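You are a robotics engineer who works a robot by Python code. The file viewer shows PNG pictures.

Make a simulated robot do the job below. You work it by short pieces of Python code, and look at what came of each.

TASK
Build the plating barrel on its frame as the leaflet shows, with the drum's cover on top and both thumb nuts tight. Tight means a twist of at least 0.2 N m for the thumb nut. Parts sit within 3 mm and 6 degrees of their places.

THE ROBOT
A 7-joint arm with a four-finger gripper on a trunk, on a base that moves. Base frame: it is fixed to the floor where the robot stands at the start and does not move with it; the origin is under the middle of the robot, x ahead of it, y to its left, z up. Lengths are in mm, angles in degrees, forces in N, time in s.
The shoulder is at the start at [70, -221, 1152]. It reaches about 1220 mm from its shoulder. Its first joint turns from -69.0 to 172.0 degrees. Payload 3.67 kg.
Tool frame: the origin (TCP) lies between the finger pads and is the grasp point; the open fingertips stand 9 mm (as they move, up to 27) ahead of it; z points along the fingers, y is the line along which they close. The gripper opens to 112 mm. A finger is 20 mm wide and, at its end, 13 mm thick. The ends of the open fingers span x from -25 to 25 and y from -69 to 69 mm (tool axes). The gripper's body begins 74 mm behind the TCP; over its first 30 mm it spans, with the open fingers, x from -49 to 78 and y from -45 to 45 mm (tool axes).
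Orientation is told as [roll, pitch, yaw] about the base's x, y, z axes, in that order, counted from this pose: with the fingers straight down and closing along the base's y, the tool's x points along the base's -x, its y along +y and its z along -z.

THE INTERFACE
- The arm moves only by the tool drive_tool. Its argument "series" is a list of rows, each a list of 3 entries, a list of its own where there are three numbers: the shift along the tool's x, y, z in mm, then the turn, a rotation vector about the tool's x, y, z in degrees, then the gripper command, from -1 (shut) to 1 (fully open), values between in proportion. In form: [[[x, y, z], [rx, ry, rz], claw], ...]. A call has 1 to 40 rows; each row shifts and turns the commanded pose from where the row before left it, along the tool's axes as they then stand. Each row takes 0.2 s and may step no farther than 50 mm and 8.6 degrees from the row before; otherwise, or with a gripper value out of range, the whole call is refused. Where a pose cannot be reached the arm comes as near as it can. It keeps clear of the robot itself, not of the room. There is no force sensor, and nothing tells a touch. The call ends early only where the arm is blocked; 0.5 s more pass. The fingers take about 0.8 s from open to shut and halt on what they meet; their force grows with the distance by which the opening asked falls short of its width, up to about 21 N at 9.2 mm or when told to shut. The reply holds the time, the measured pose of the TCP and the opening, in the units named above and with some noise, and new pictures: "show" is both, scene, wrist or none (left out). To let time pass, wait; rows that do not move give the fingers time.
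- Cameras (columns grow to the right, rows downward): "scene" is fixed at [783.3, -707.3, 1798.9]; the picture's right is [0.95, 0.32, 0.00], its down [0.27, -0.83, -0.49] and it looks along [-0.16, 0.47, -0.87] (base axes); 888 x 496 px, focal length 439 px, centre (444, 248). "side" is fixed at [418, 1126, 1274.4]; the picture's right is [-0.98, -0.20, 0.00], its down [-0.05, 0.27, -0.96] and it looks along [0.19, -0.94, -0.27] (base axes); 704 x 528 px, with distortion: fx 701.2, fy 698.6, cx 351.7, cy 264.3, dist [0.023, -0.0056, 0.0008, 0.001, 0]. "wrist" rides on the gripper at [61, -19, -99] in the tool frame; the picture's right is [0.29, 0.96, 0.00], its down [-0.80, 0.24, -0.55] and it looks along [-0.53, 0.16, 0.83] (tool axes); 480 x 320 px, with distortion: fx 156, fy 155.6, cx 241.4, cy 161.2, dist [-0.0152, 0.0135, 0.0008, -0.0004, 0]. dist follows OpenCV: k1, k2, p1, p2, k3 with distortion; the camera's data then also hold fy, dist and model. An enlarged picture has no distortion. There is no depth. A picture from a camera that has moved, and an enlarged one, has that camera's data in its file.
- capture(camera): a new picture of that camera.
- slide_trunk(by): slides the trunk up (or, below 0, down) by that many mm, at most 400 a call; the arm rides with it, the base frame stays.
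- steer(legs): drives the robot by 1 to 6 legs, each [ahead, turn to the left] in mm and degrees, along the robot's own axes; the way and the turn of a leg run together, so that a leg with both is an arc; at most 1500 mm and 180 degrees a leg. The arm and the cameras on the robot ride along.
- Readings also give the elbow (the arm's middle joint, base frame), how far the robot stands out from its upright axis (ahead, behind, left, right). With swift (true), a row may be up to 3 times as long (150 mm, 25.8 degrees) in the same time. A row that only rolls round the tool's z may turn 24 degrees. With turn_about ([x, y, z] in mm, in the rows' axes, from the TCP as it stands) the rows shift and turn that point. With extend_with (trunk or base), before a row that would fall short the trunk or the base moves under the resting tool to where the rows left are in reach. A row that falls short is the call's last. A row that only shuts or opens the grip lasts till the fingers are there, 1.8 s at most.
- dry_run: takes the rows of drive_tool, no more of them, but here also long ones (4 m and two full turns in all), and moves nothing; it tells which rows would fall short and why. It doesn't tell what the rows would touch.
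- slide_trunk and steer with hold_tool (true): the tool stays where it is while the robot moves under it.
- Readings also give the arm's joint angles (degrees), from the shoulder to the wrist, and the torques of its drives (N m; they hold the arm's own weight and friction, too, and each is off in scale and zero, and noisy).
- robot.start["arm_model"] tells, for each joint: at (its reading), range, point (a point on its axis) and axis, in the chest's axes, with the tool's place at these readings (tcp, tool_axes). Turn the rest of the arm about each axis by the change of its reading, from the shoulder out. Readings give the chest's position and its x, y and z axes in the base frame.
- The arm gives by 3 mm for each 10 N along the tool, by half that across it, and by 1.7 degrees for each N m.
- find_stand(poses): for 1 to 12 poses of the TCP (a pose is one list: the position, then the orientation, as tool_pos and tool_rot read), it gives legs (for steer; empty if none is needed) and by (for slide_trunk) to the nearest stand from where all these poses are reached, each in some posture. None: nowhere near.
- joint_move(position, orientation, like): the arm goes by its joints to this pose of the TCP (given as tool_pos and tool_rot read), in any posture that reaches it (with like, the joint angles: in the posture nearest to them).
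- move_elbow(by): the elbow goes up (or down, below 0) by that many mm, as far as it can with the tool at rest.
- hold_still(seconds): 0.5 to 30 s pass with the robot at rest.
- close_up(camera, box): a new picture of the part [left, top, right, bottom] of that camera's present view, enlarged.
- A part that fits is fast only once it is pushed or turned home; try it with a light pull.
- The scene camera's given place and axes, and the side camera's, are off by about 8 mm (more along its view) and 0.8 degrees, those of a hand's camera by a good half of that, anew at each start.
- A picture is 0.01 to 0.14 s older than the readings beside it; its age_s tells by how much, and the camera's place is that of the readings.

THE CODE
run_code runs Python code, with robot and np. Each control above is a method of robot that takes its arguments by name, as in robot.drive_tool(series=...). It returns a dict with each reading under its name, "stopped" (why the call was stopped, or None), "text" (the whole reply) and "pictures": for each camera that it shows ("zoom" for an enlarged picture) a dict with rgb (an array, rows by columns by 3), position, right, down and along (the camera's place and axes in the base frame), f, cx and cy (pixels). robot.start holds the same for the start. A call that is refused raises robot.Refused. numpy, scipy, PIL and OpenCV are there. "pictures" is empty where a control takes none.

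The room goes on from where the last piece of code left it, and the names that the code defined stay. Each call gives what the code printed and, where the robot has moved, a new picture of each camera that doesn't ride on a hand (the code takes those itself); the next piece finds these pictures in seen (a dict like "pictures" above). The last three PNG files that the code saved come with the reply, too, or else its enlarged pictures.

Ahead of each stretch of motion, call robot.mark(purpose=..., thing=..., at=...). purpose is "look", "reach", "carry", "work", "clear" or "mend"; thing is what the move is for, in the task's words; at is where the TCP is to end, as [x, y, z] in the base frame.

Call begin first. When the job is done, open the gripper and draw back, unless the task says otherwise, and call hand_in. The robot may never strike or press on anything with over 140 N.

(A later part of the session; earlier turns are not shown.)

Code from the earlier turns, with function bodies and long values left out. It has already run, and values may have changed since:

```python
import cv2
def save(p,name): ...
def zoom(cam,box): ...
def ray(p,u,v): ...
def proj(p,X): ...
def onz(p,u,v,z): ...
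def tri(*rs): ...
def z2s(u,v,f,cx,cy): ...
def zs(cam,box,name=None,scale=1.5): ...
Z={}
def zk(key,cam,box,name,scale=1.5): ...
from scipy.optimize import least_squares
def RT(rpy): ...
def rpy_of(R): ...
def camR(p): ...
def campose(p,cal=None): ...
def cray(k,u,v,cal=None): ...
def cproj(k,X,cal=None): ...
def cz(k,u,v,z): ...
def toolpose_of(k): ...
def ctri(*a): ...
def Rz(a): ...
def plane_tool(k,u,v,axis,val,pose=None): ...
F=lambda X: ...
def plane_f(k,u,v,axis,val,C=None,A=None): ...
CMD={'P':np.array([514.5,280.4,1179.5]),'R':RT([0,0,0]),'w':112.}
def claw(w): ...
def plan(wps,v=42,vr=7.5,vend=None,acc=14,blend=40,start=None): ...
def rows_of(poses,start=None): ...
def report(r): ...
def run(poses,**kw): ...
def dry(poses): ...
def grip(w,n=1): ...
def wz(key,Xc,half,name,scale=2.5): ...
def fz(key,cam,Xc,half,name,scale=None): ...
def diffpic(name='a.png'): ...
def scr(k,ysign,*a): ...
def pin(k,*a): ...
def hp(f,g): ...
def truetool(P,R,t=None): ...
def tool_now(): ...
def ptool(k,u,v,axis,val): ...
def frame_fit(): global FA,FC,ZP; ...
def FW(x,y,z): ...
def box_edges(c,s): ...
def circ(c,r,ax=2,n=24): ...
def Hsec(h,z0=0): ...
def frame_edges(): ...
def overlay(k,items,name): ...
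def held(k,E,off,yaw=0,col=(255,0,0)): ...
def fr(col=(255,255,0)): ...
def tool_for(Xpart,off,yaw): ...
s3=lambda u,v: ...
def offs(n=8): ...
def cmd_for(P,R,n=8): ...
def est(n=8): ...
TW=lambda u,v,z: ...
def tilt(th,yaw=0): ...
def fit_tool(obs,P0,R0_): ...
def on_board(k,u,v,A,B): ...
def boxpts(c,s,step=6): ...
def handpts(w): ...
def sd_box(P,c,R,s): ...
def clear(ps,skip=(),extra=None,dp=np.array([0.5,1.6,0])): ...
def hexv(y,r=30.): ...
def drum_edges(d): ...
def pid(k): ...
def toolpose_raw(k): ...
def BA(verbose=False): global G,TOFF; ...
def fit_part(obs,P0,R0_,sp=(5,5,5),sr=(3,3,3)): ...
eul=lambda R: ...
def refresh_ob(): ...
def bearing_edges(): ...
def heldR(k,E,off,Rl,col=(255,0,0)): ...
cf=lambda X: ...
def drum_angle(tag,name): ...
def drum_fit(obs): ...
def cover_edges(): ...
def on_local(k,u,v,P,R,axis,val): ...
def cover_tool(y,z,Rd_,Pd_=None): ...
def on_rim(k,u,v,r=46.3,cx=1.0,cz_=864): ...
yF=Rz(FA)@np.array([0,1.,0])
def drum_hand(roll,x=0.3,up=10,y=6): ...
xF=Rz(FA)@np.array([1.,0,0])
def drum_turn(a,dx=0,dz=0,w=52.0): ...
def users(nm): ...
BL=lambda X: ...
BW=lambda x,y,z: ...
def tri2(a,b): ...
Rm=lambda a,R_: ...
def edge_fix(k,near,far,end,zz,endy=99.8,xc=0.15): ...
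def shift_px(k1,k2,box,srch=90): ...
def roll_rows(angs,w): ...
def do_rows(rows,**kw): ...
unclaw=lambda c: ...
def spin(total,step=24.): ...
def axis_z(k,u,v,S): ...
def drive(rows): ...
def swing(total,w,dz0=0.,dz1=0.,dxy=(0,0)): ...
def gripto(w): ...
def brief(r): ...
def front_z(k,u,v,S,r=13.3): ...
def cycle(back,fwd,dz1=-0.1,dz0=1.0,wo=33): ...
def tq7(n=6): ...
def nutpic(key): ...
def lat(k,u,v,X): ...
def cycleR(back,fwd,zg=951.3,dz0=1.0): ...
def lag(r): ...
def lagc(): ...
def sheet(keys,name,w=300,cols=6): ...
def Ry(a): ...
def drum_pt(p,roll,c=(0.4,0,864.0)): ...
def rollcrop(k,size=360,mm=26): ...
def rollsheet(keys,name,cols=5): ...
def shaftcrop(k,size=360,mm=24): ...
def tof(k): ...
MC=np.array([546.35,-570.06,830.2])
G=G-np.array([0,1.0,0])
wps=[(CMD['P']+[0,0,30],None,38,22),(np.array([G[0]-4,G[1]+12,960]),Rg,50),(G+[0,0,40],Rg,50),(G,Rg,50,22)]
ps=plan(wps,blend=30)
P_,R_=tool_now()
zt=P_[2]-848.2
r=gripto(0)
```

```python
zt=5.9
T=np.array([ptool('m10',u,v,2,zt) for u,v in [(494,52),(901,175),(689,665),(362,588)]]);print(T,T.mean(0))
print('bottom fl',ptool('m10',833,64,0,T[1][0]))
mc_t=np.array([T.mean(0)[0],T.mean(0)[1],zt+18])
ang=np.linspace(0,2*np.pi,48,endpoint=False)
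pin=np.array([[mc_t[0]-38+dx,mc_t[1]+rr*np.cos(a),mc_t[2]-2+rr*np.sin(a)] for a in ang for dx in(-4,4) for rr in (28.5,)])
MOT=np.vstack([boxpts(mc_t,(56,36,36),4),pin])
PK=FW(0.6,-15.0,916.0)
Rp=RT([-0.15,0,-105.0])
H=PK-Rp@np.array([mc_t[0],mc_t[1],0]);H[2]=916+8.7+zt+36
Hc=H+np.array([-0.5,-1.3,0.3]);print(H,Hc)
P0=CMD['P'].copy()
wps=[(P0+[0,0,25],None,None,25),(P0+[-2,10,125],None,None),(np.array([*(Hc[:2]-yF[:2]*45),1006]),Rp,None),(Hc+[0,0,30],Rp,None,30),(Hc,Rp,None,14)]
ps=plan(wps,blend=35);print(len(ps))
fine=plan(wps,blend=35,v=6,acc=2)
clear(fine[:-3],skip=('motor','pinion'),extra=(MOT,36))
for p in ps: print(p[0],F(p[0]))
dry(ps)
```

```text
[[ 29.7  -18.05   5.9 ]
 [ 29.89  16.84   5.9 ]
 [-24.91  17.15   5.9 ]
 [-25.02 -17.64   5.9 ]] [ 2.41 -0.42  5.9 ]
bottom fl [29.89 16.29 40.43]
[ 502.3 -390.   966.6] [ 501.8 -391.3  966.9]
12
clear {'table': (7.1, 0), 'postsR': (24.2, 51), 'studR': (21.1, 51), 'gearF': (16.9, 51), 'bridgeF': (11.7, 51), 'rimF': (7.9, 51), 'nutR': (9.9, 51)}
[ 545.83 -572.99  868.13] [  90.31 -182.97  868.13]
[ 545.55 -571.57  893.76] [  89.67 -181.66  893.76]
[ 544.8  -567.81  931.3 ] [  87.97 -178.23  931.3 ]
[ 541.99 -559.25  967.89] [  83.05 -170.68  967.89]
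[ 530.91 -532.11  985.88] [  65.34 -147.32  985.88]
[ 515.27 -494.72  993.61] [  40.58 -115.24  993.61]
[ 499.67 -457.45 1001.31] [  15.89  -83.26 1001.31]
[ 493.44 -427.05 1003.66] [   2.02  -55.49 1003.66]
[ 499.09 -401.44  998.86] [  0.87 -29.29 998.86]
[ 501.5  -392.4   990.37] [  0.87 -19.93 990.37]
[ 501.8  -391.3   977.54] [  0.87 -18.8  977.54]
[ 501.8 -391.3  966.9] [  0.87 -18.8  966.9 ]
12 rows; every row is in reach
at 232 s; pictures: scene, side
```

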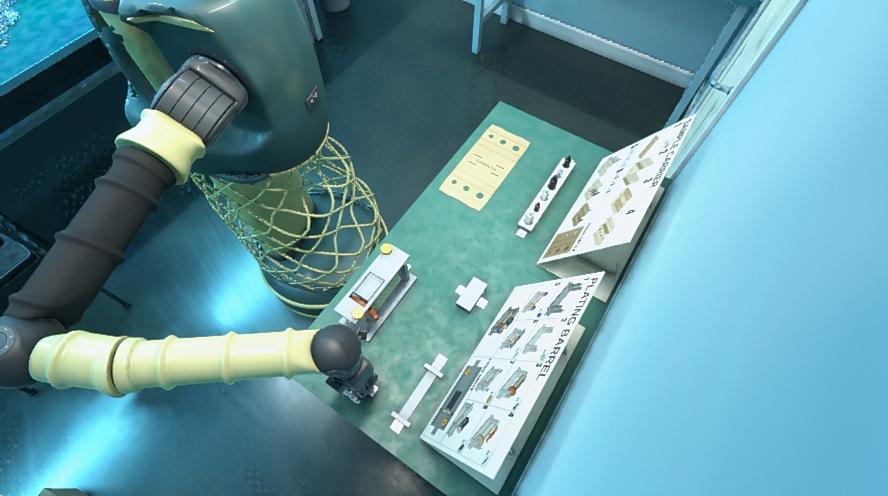

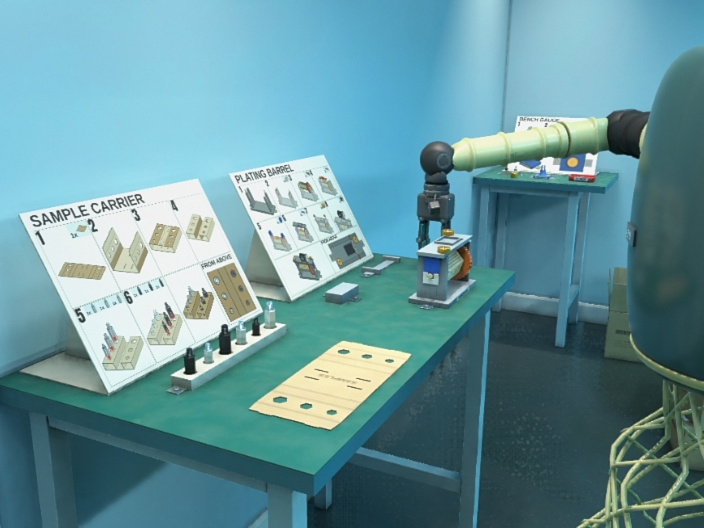

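```python
robot.mark(purpose='carry',thing='motor',at=(Hc-[0,0,8.7]).tolist())
r=run(ps)
wz('m11',FW(0,0,925),60,'m1.png',2.5)
fz('m12','side',FW(0,-15,930),24,'m2.png',1.8)
fz('m13','scene',FW(0,-30,925),30,'m3.png',1.5)
```

```text
t 235.3 stopped None | cmd [ 501.8 -391.3  966.9] [  -0.15    0.   -105.  ] 0.0
  read [502.2, -391.2, 966.4] [0.0, 0.3, -104.6] open 35.8 | by cam [ 503.03 -390.63  967.45] [  -0.03    0.23 -104.71]
  q [143.0, 79.9, 38.2, 133.1, 96.7, 85.0, -26.2] tq [21.99, -24.26, 18.08, -1.94, 0.29, 0.24, 0.08] elbow [158.8, -731.3, 1224.4] chest [-0.3, -0.6, 1151.9]
m11 1545.5 554.5 872.0 (1200, 800)
m12 18311.94 -1878.8 1240.78 (1267, 945)
m13 9740.7 2442.25 -549.05 (1332, 744)
at 235 s; pictures: scene, side, m1.png, m2.png, m3.png
```

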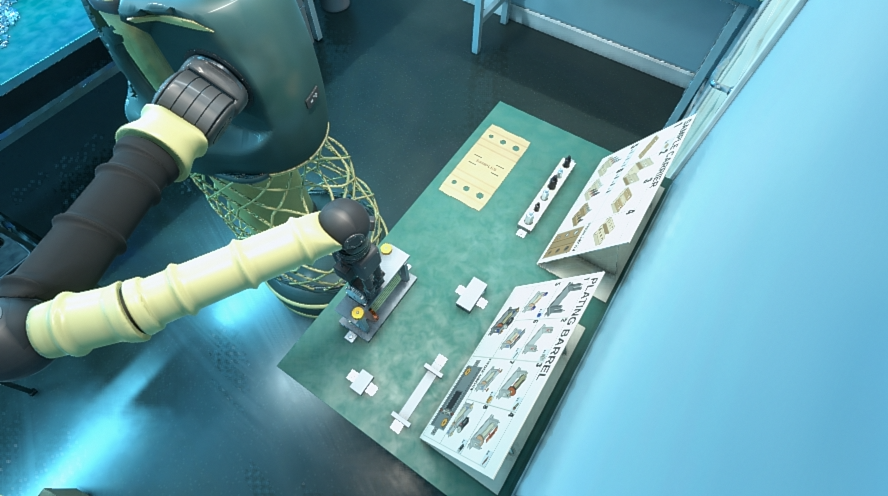

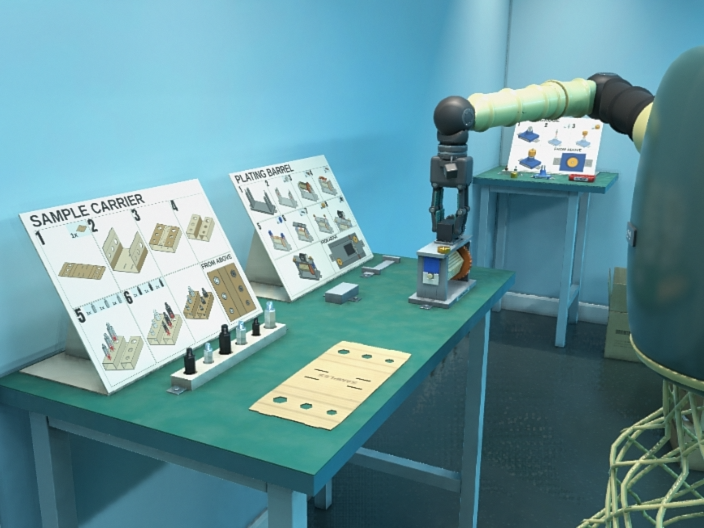

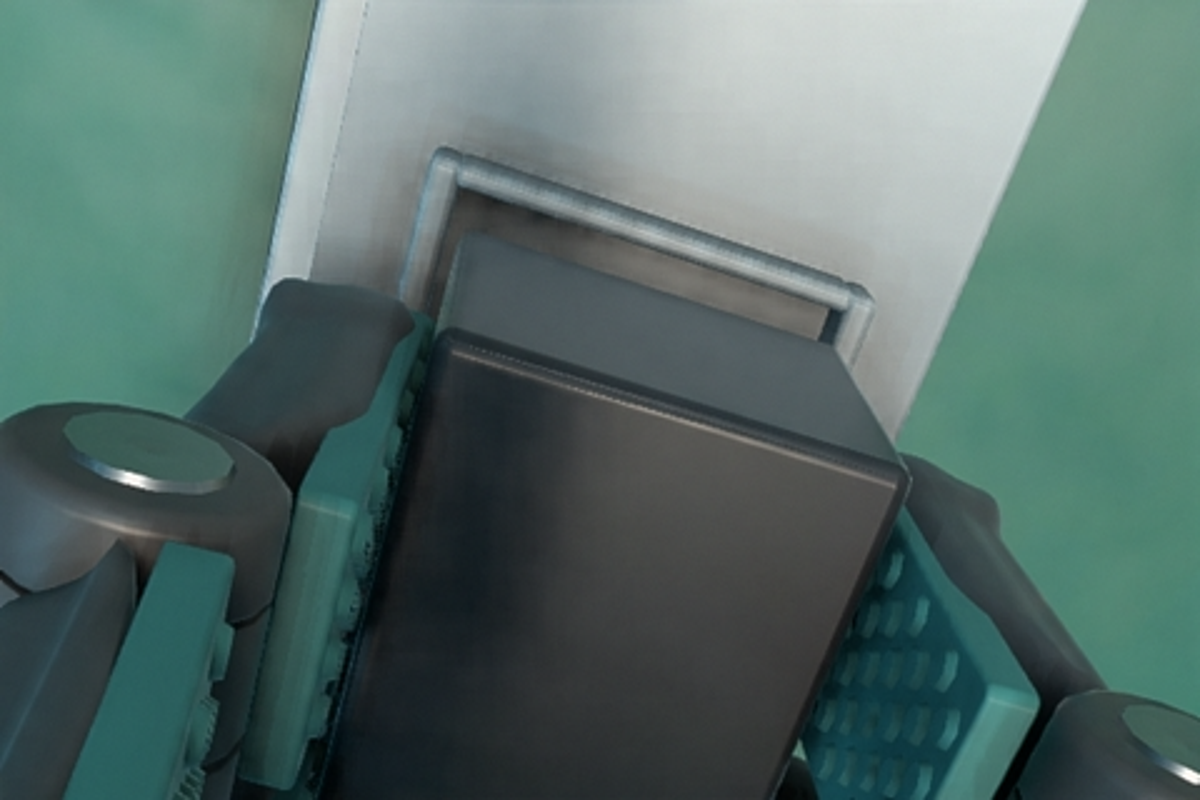

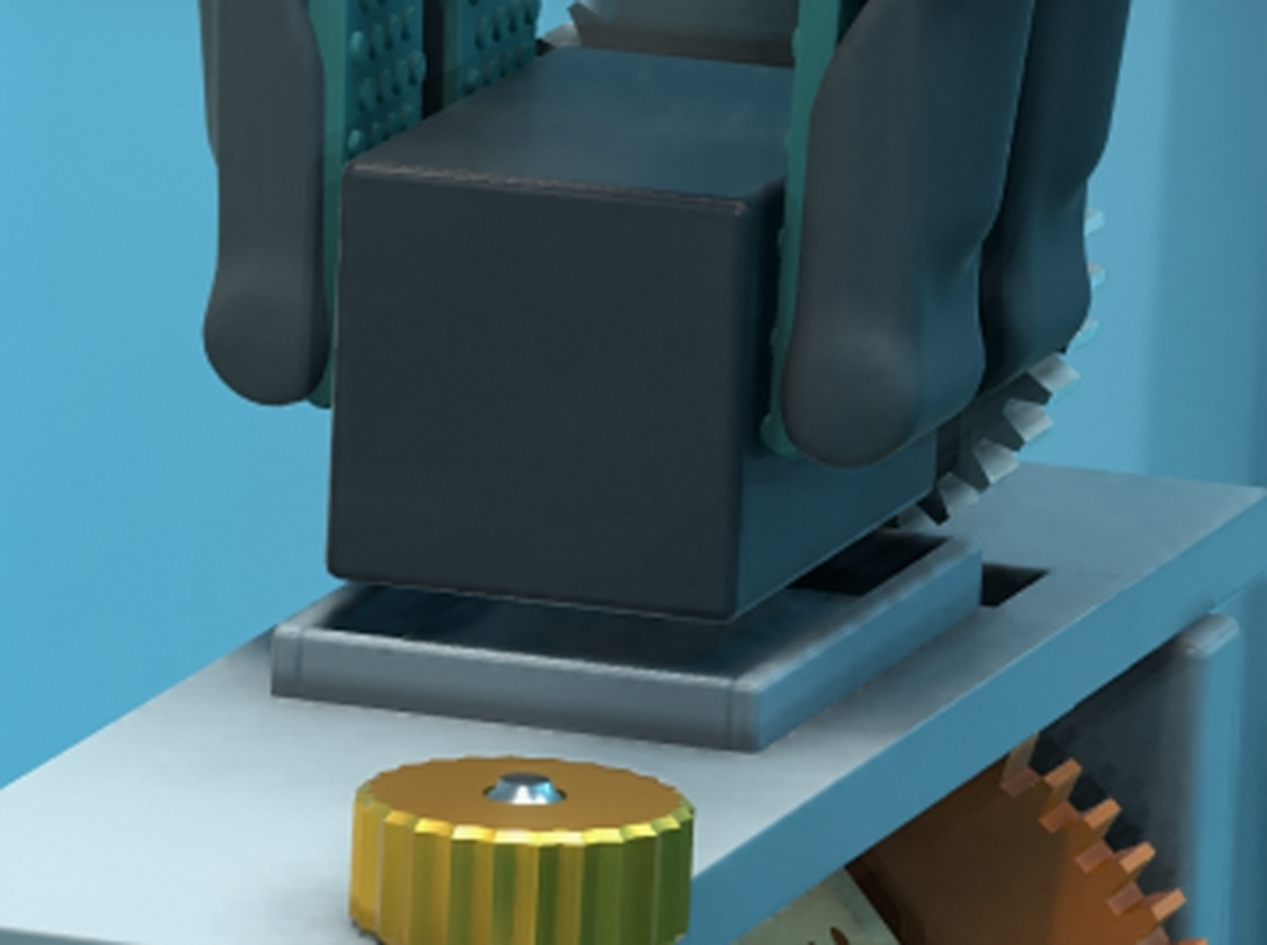

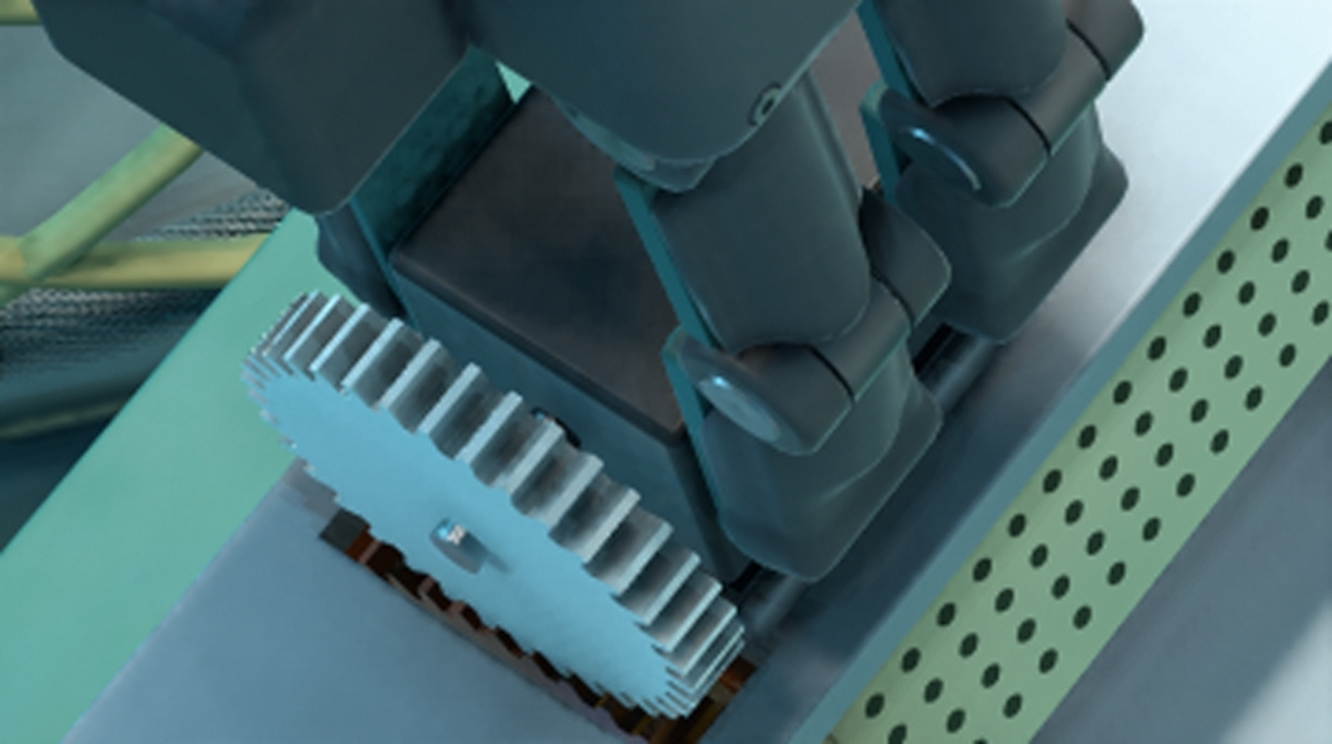

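```python
def tF(a,b):
    X,e=tri2(a,b);return F(X),round(e,2)
print('motor near',tF(('m12',736,622),('m11',465,230)),'far',tF(('m12',328,577),('m11',835,346)))
print('motor top near',tF(('m12',745,202),('m11',441,327)),'far',tF(('m12',343,163),('m11',911,467)))
print('rim near',tF(('m12',757,688),('m11',437,146)),'far',tF(('m12',272,631),('m11',875,289)))
# rim in wrist at known height
for n,(u,v) in dict(on=(437,146),of=(875,289),inn=(459,184),inf=(843,311)).items(): print(n,plane_f('m11',u,v,2,921.3))
print('side rim',plane_f('m12',757,750,2,916),plane_f('m12',272,693,2,916))
print('side right end: motor',plane_f('m12',934,494,0,-17.4),'rim',plane_f('m12',982,556,2,921.3))
print('scene motor top corners',plane_f('m13',392,255,2,961.5),plane_f('m13',672,440,2,961.5))
```

```text
motor near (array([-17.06,  11.45, 925.8 ]), np.float64(0.69)) far (array([ 18.12,  11.86, 925.69]), np.float64(0.07))
motor top near (array([-16.66,  12.01, 961.4 ]), np.float64(0.2)) far (array([ 18.1 ,  12.39, 961.1 ]), np.float64(0.17))
rim near (array([-21.03,  16.68, 921.76]), np.float64(0.29)) far (array([ 20.82,  16.98, 921.76]), np.float64(0.36))
on [-20.91  16.66 921.3 ]
of [ 20.75  16.87 921.3 ]
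inn [-18.25  14.24 921.3 ]
inf [ 18.7   14.19 921.3 ]
side rim [-20.77  14.54 916.  ] [ 21.43  15.1  916.  ]
side right end: motor [-17.4  -41.59 925.94] rim [-22.27 -40.46 921.3 ]
scene motor top corners [-15.59 -43.81 961.5 ] [ 18.87 -44.   961.5 ]
at 235 s; pictures: none, as the robot has not moved
```

```python
fz('ref','side',FW(-38,-50,875),16,'m3.png',1.5)
Pn=CMD['P']+xF*-0.8+yF*1.5+[0,0,-3.2];Rn=RT([-0.15,0,-105.3])
robot.mark(purpose='carry',thing='motor',at=(Pn-[0,0,6.6]).tolist())
r=run([(Pn,Rn,0.)])
wz('m14',FW(0,8,925),45,'m1.png',2.5)
fz('m15','side',FW(0,-10,926),18,'m2.png',1.8)
fz('m16','scene',FW(0,-30,925),30,'m3.png',1.5)
```

```text
ref 16637.1 -2228.0 543.4000000000001 (1056, 788)
t 235.9 stopped None | cmd [ 501.41 -389.65  963.7 ] [  -0.15    0.   -105.3 ] 0.0
  read [501.8, -389.5, 963.7] [-0.2, 0.2, -105.2] open 35.8 | by cam [ 502.22 -389.28  963.84] [  -0.09    0.31 -105.21]
  q [142.8, 79.7, 38.1, 133.3, 96.4, 84.5, -25.4] tq [21.19, -24.8, 17.8, -2.25, 0.19, 0.18, 0.01] elbow [162.5, -731.5, 1223.7] chest [-0.2, -0.5, 1151.9]
m14 2059.25 486.25 1108.0 (1200, 800)
m15 19964.52 -2078.06 1238.62 (1267, 945)
m16 9740.7 2442.25 -549.05 (1332, 744)
at 236 s; pictures: scene, side, m1.png, m2.png, m3.png
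```

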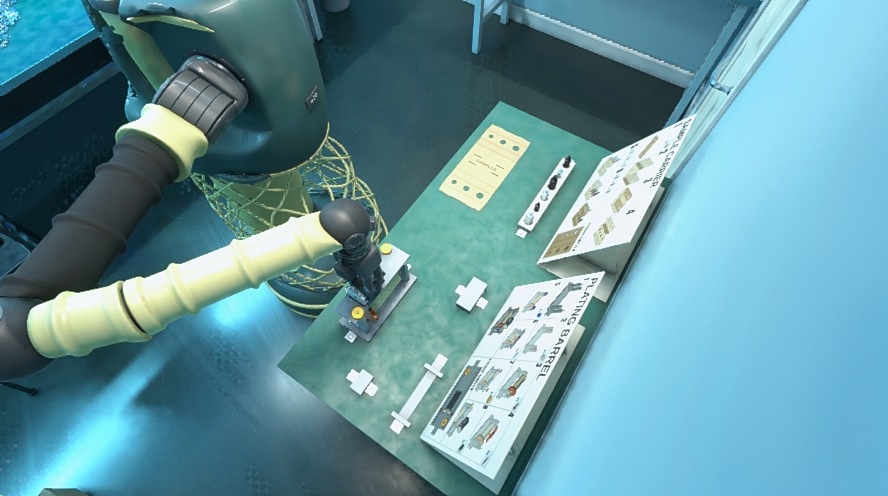

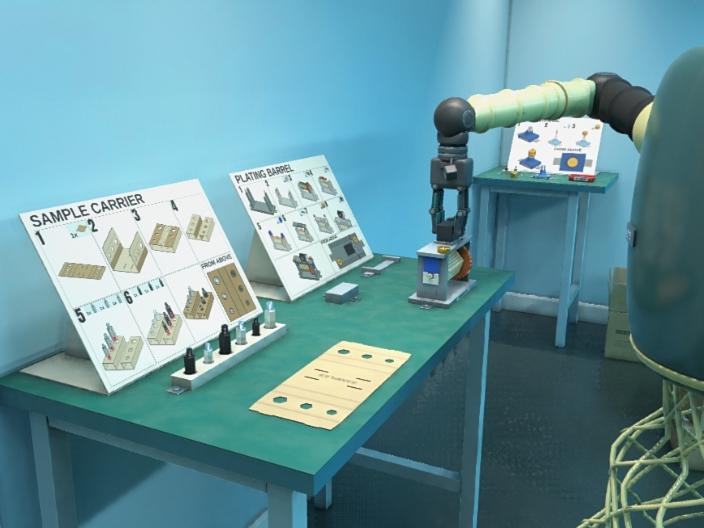

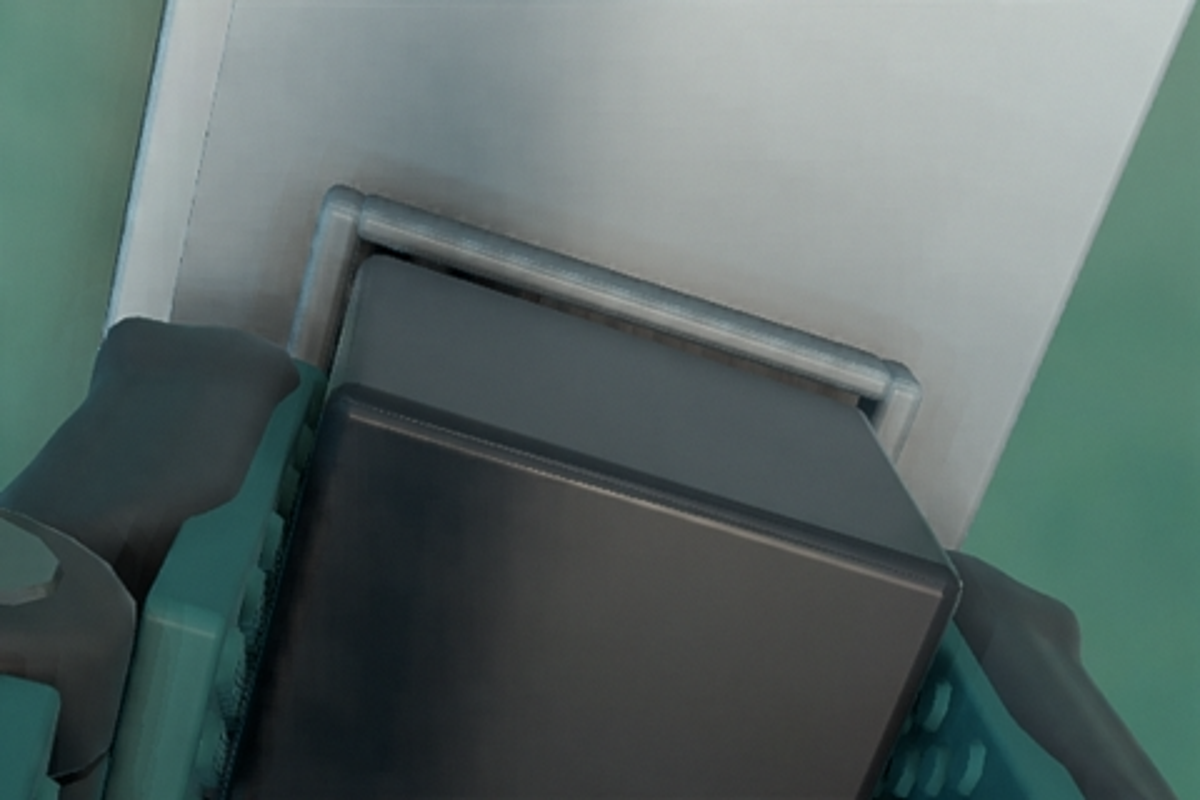

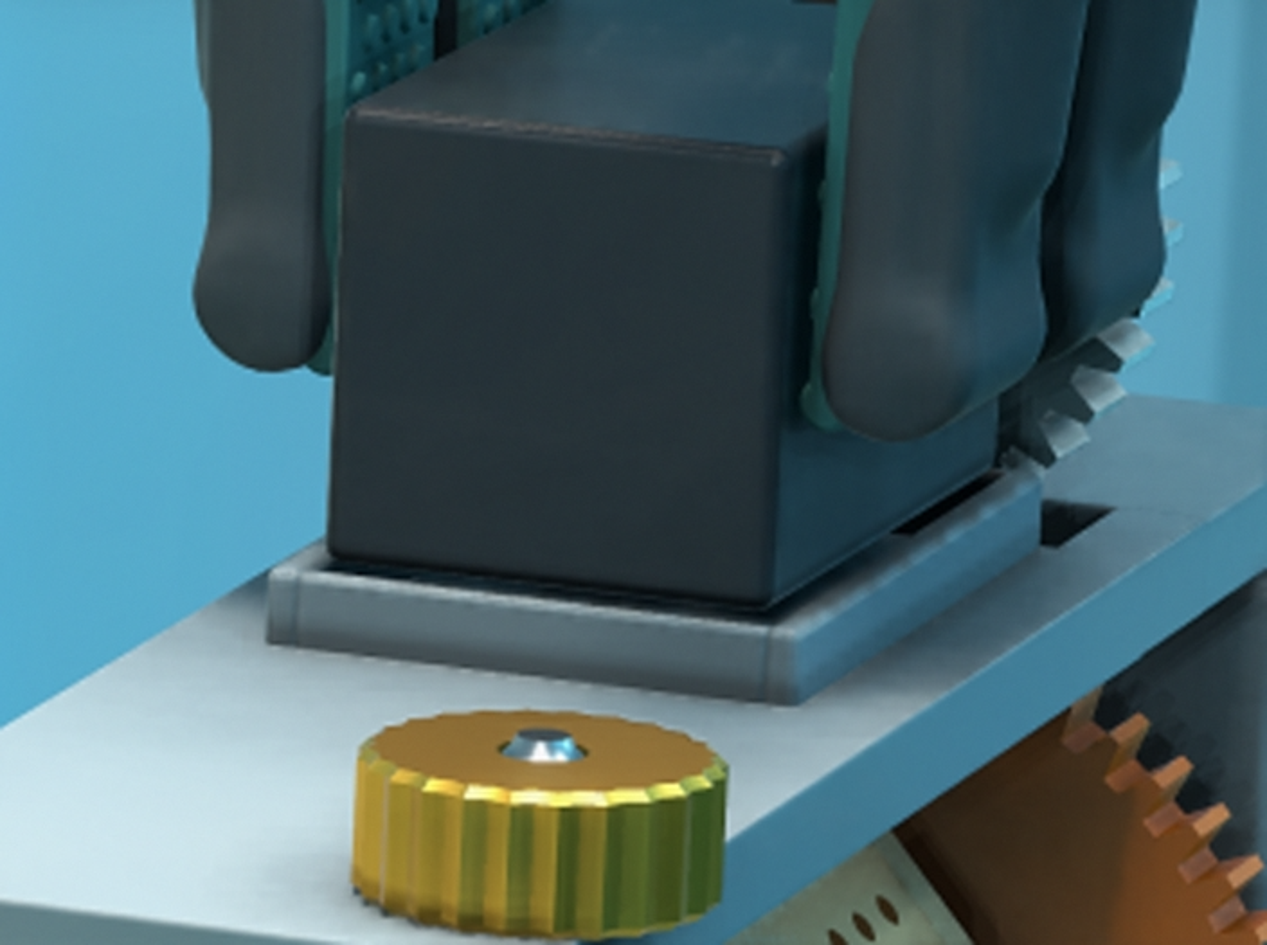

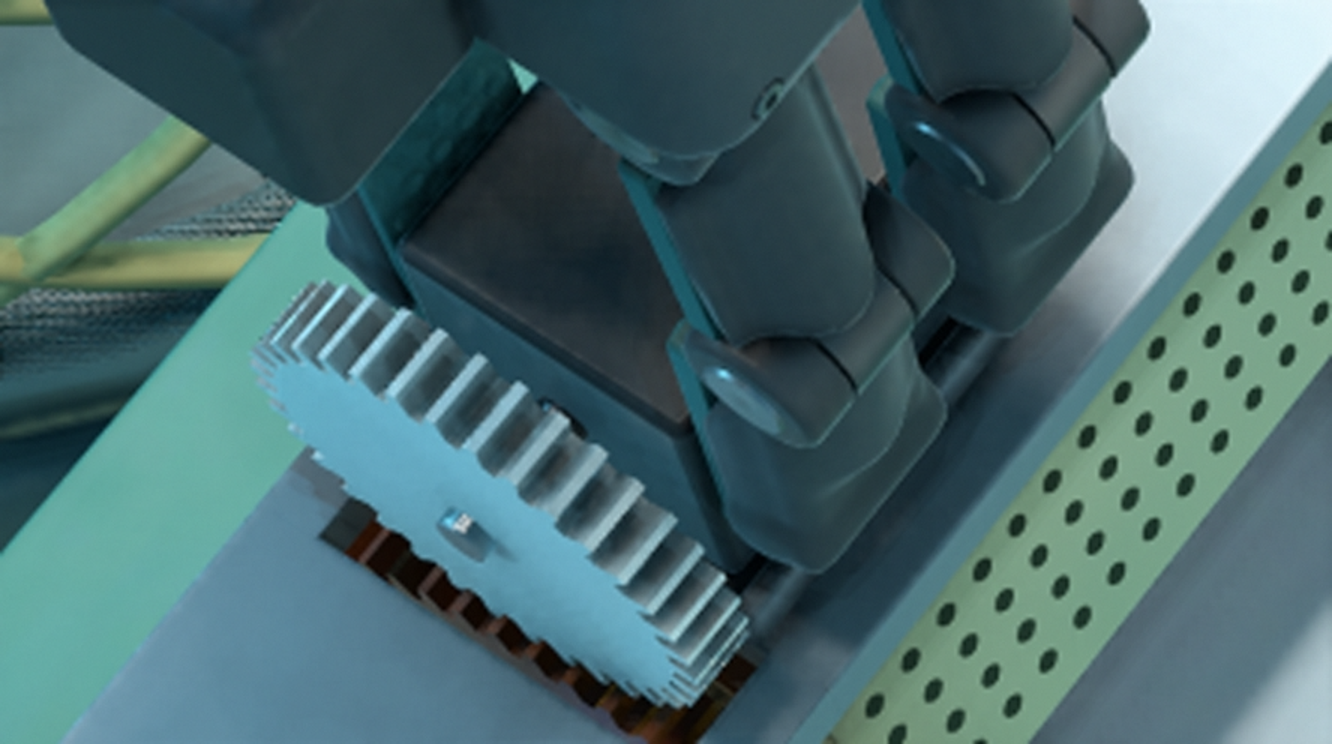

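```python
print('motor near',tF(('m15',774,607),('m14',366,253)),'far',tF(('m15',327,559),('m14',862,411)))
print('rim near',tF(('m15',797,636),('m14',331,183)),'far',tF(('m15',267,576),('m14',923,371)))
for n,(u,v) in dict(inn=(358,236),inf=(880,401)).items(): print(n,plane_f('m14',u,v,2,921.0))
print('scene motor top corners',plane_f('m16',399,247,2,958.3),plane_f('m16',678,431,2,958.3))
print('side right end: motor',plane_f('m15',997,462,0,-17.9))
```

```text
motor near (array([-17.92,  12.87, 922.85]), np.float64(0.43)) far (array([ 17.52,  12.78, 922.44]), np.float64(0.29))
rim near (array([-21.05,  16.17, 921.65]), np.float64(0.15)) far (array([ 20.91,  16.29, 921.39]), np.float64(0.62))
inn [-18.49  13.46 921.  ]
inf [ 18.66  13.45 921.  ]
scene motor top corners [-16.97 -41.98 958.3 ] [ 17.49 -42.16 958.3 ]
side right end: motor [-17.9  -42.7  922.75]
at 236 s; pictures: none, as the robot has not moved
```

```python
fz('ref','side',FW(-38,-50,875),16,'m3.png',1.5)
Pn=CMD['P']+yF*-0.15+xF*0.1+[0,0,-5.4]
robot.mark(purpose='carry',thing='motor',at=(Pn-[0,0,1.4]).tolist())
r=run([((CMD['P']+Pn)/2,CMD['R'],0.),(Pn,CMD['R'],0.)])
fz('g','side',FW(-38,-50,875),16,'m3.png',1.5)
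wz('m17',FW(0,-10,935),75,'m1.png',2.5)
fz('m18','side',FW(0,-10,926),18,'m2.png',1.8)
```

```text
ref 16637.1 -2228.0 543.4000000000001 (1056, 788)
t 236.7 stopped None | cmd [ 501.47 -389.82  958.3 ] [  -0.15    0.   -105.3 ] 0.0
  read [502.2, -391.6, 956.9] [-0.2, 0.2, -105.2] open 35.8 | by cam [ 502.85 -388.53  957.74] [   0.09    0.27 -105.17]
  q [142.3, 79.8, 37.7, 133.4, 95.8, 84.0, -25.4] tq [20.39, -24.99, 17.65, -2.33, 0.52, 0.28, 0.08] elbow [164.3, -729.3, 1224.8] chest [-0.3, -0.6, 1151.9]
g 16637.1 -2228.0 543.4000000000001 (1056, 788)
m17 1237.75 587.25 618.75 (1200, 800)
m18 19964.52 -2078.06 1238.62 (1267, 945)
at 237 s; pictures: scene, side, m3.png, m1.png, m2.png
```

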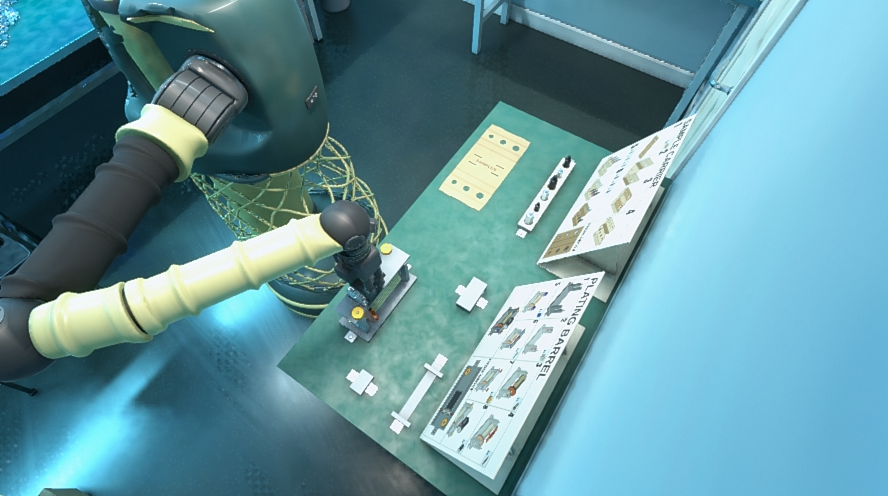

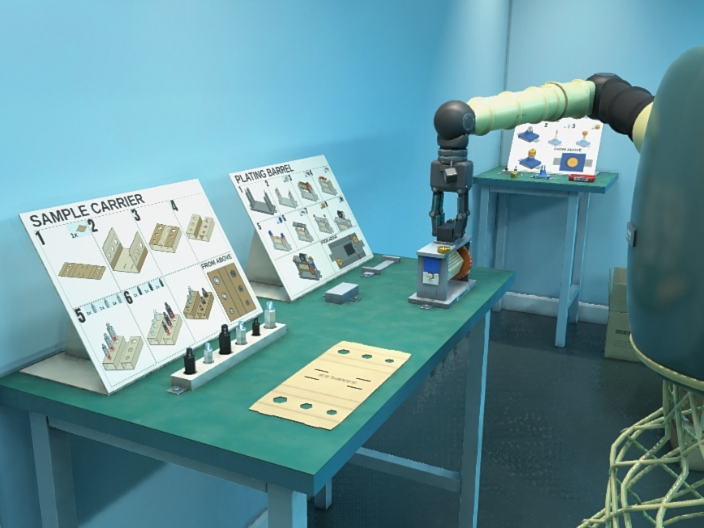

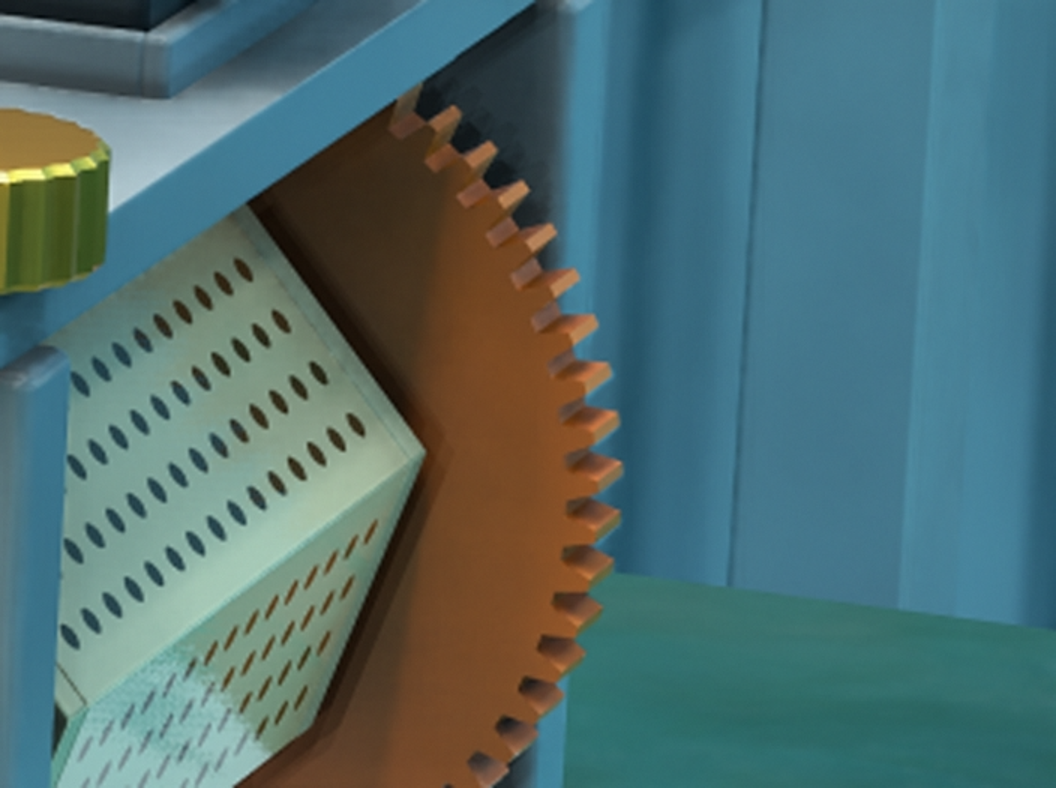

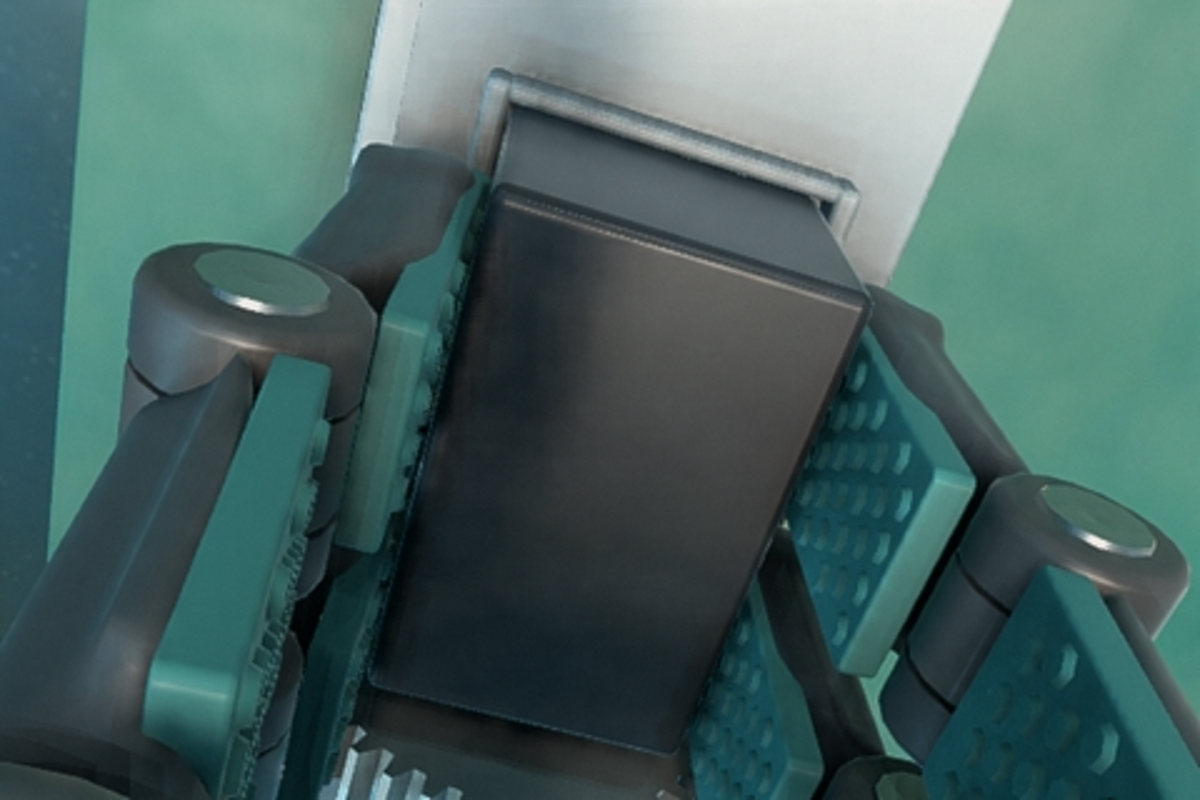

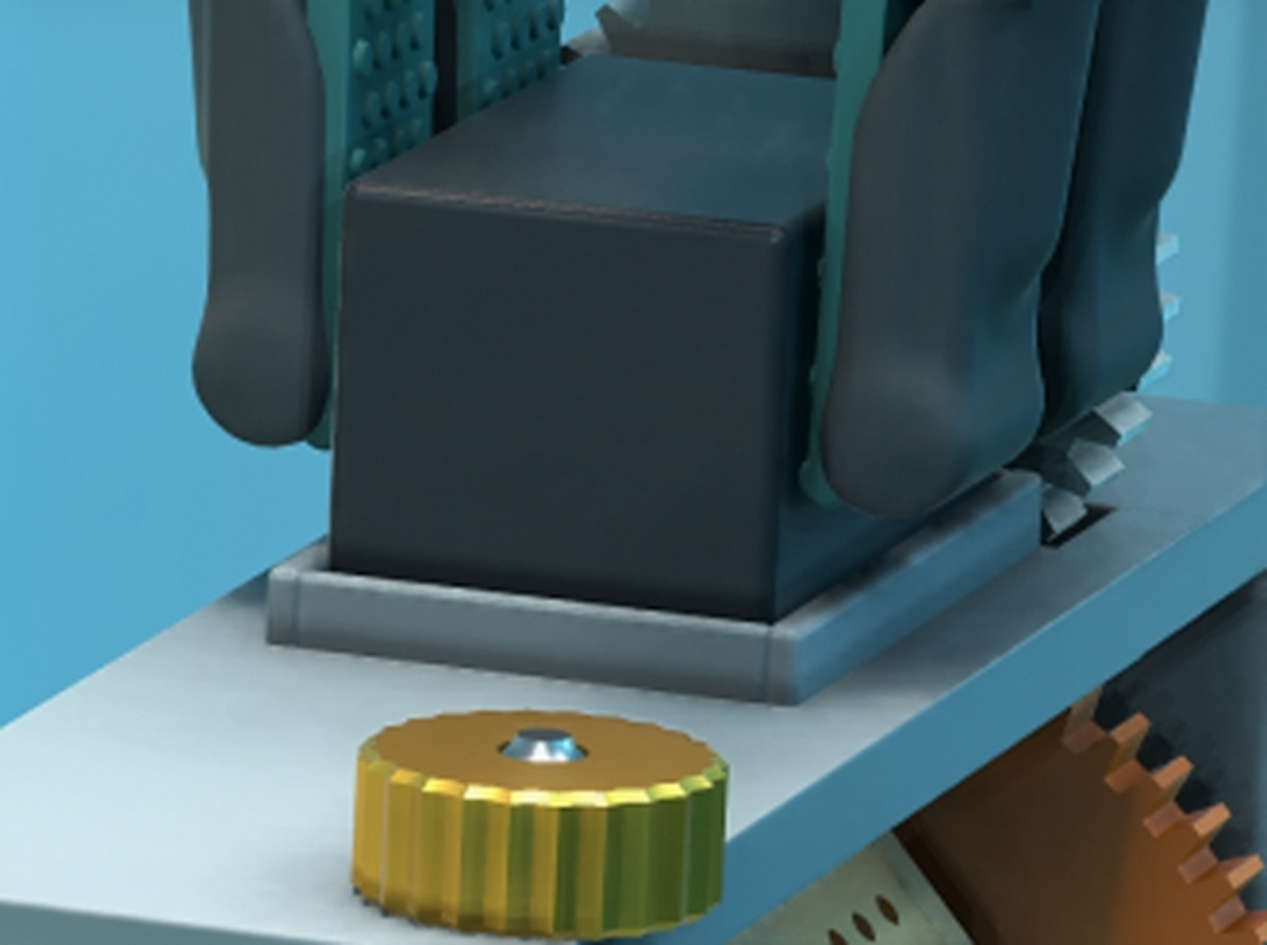

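```python
def subshift(k1,k2,box,srch=60):
    a=cv2.cvtColor(np.ascontiguousarray(Z[k1]['rgb']),cv2.COLOR_RGB2GRAY).astype(np.float32);b=cv2.cvtColor(np.ascontiguousarray(Z[k2]['rgb']),cv2.COLOR_RGB2GRAY).astype(np.float32)
    x0,y0,x1,y1=box;T_=a[y0:y1,x0:x1];X0,Y0=max(0,x0-srch),max(0,y0-srch)
    m=cv2.matchTemplate(b[Y0:y1+srch,X0:x1+srch],T_,cv2.TM_CCOEFF_NORMED);_,mx,_,l=cv2.minMaxLoc(m)
    def par(a,b,c): return 0.5*(a-c)/(a-2*b+c)
    try: dx=par(*m[l[1],l[0]-1:l[0]+2]);dy=par(*m[l[1]-1:l[1]+2,l[0]])
    except Exception: dx=dy=0
    return round(float(l[0]+dx+X0-x0),2),round(float(l[1]+dy+Y0-y0),2),round(mx,3)
print('gear',subshift('ref','g',(560,400,640,560),20),'vertex',subshift('ref','g',(330,390,460,520),30),'bridge',subshift('ref','g',(0,120,130,290),10))
print('motor top edge',subshift('m15','m18',(320,90,420,170),100),'pinion tooth',subshift('m15','m18',(1140,150,1200,260),90), 'px/mm',19964/1530*0.96)
print('top corner',plane_f('m18',782,231,1,13.0),plane_f('m18',347,185,1,13.0),plane_f('m15',784,153,1,13.0))
fz('m19','scene',FW(0,-45,920),16,'m1.png',1.5)
```

```text
gear (0.0, 0.0, 0.998) vertex (0.01, -0.0, 1.0) bridge (0.0, 0.0, 0.999)
motor top edge (-0.83, 76.39, 0.981) pinion tooth (-2.61, 73.91, 0.994) px/mm 12.52643137254902
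top corner [-17.33  13.   952.02] [ 17.33  13.   951.86] [-17.18  13.   958.03]
m19 10530.45 2682.25 -767.75 (1332, 744)
at 237 s; pictures: m1.png
```

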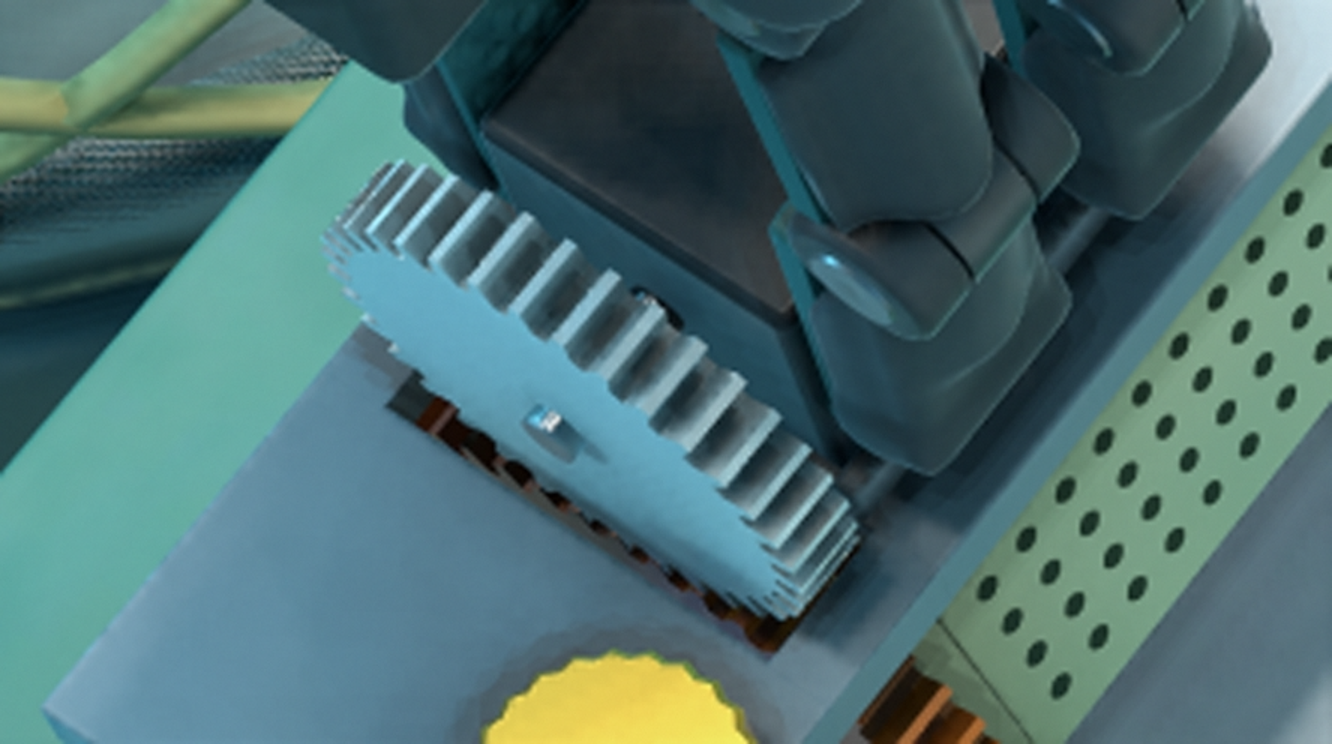

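```python
tp=[(401,160),(423,165),(453,176),(487,192),(526,214),(569,241),(615,272),(658,305),(700,338),(741,374),(777,410),(809,446),(834,480),(851,512)]
Y=np.array([plane_f('m19',u,v,1,-49.0) for u,v in tp])
def cfit(Y,c0):
    s=least_squares(lambda p:np.hypot(Y[:,0]-p[0],Y[:,2]-p[1])-p[2],c0);return s.x,s.fun
c,res=cfit(Y,[0.4,936,28.5]);print(c,res)
a=np.degrees(np.arctan2(Y[:,0]-c[0],Y[:,2]-c[1]));print(a,np.diff(a),np.polyfit(np.arange(len(a)),a,1))
print('shaft end',plane_f('m19',551,438,0,c[0]))
# gear teeth from the side picture (far ends, y=-57)
tg=[(455,108),(490,144),(523,185),(551,228),(575,273),(594,319),(608,367),(617,415),(621,466),(619,515),(612,561),(601,608),(584,651),(562,693),(535,730)]
Yg=np.array([plane_f('g',u,v,1,-57.2) for u,v in tg]);cg,res=cfit(Yg,[0.4,864,45.5]);print(cg,res)
ag=np.degrees(np.arctan2(Yg[:,0]-0.4,Yg[:,2]-864));print(ag,np.hypot(Yg[:,0]-0.4,Yg[:,2]-864),np.polyfit(np.arange(len(ag)),ag,1))
fz('m20','side',FW(-22,-53,918),10,'m1.png',1.8)
fz('m21','scene',FW(0,-57,912),8,'m2.png',1.5)
```

```text
[ -0.17 933.82  27.12] [ 0.33  0.11 -0.06 -0.14 -0.3  -0.34 -0.05 -0.17  0.29  0.45  0.25  0.06 -0.17 -0.26]
[-49.8  -40.58 -30.21 -20.1   -9.82   0.83  11.79  21.94  31.81  42.11  52.7   64.12  76.52  90.87] [ 9.23 10.36 10.11 10.28 10.65 10.97 10.14  9.87 10.3  10.6  11.42 12.4  14.34] [ 10.63 -51.82]
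shaft end [ -0.17 -58.45 933.81]
[  0.09 863.92  44.7 ] [ 0.13  0.02 -0.05 -0.1  -0.08 -0.03 -0.02  0.02  0.05  0.03  0.    0.11  0.05  0.02 -0.15]
[ -36.53  -42.6   -48.96  -55.17  -61.35  -67.4   -73.51  -79.51  -85.84  -91.97  -97.84 -103.97 -109.9  -116.03 -122.01] [44.94 44.86 44.83 44.8  44.85 44.92 44.95 45.   45.05 45.04 45.01 45.12 45.07 45.03 44.85] [ -6.11 -36.76]
m20 19964.52 -2503.04 1237.54 (1267, 945)
m21 10530.45 2754.25 -911.75 (1332, 744)
at 237 s; pictures: m1.png, m2.png
```

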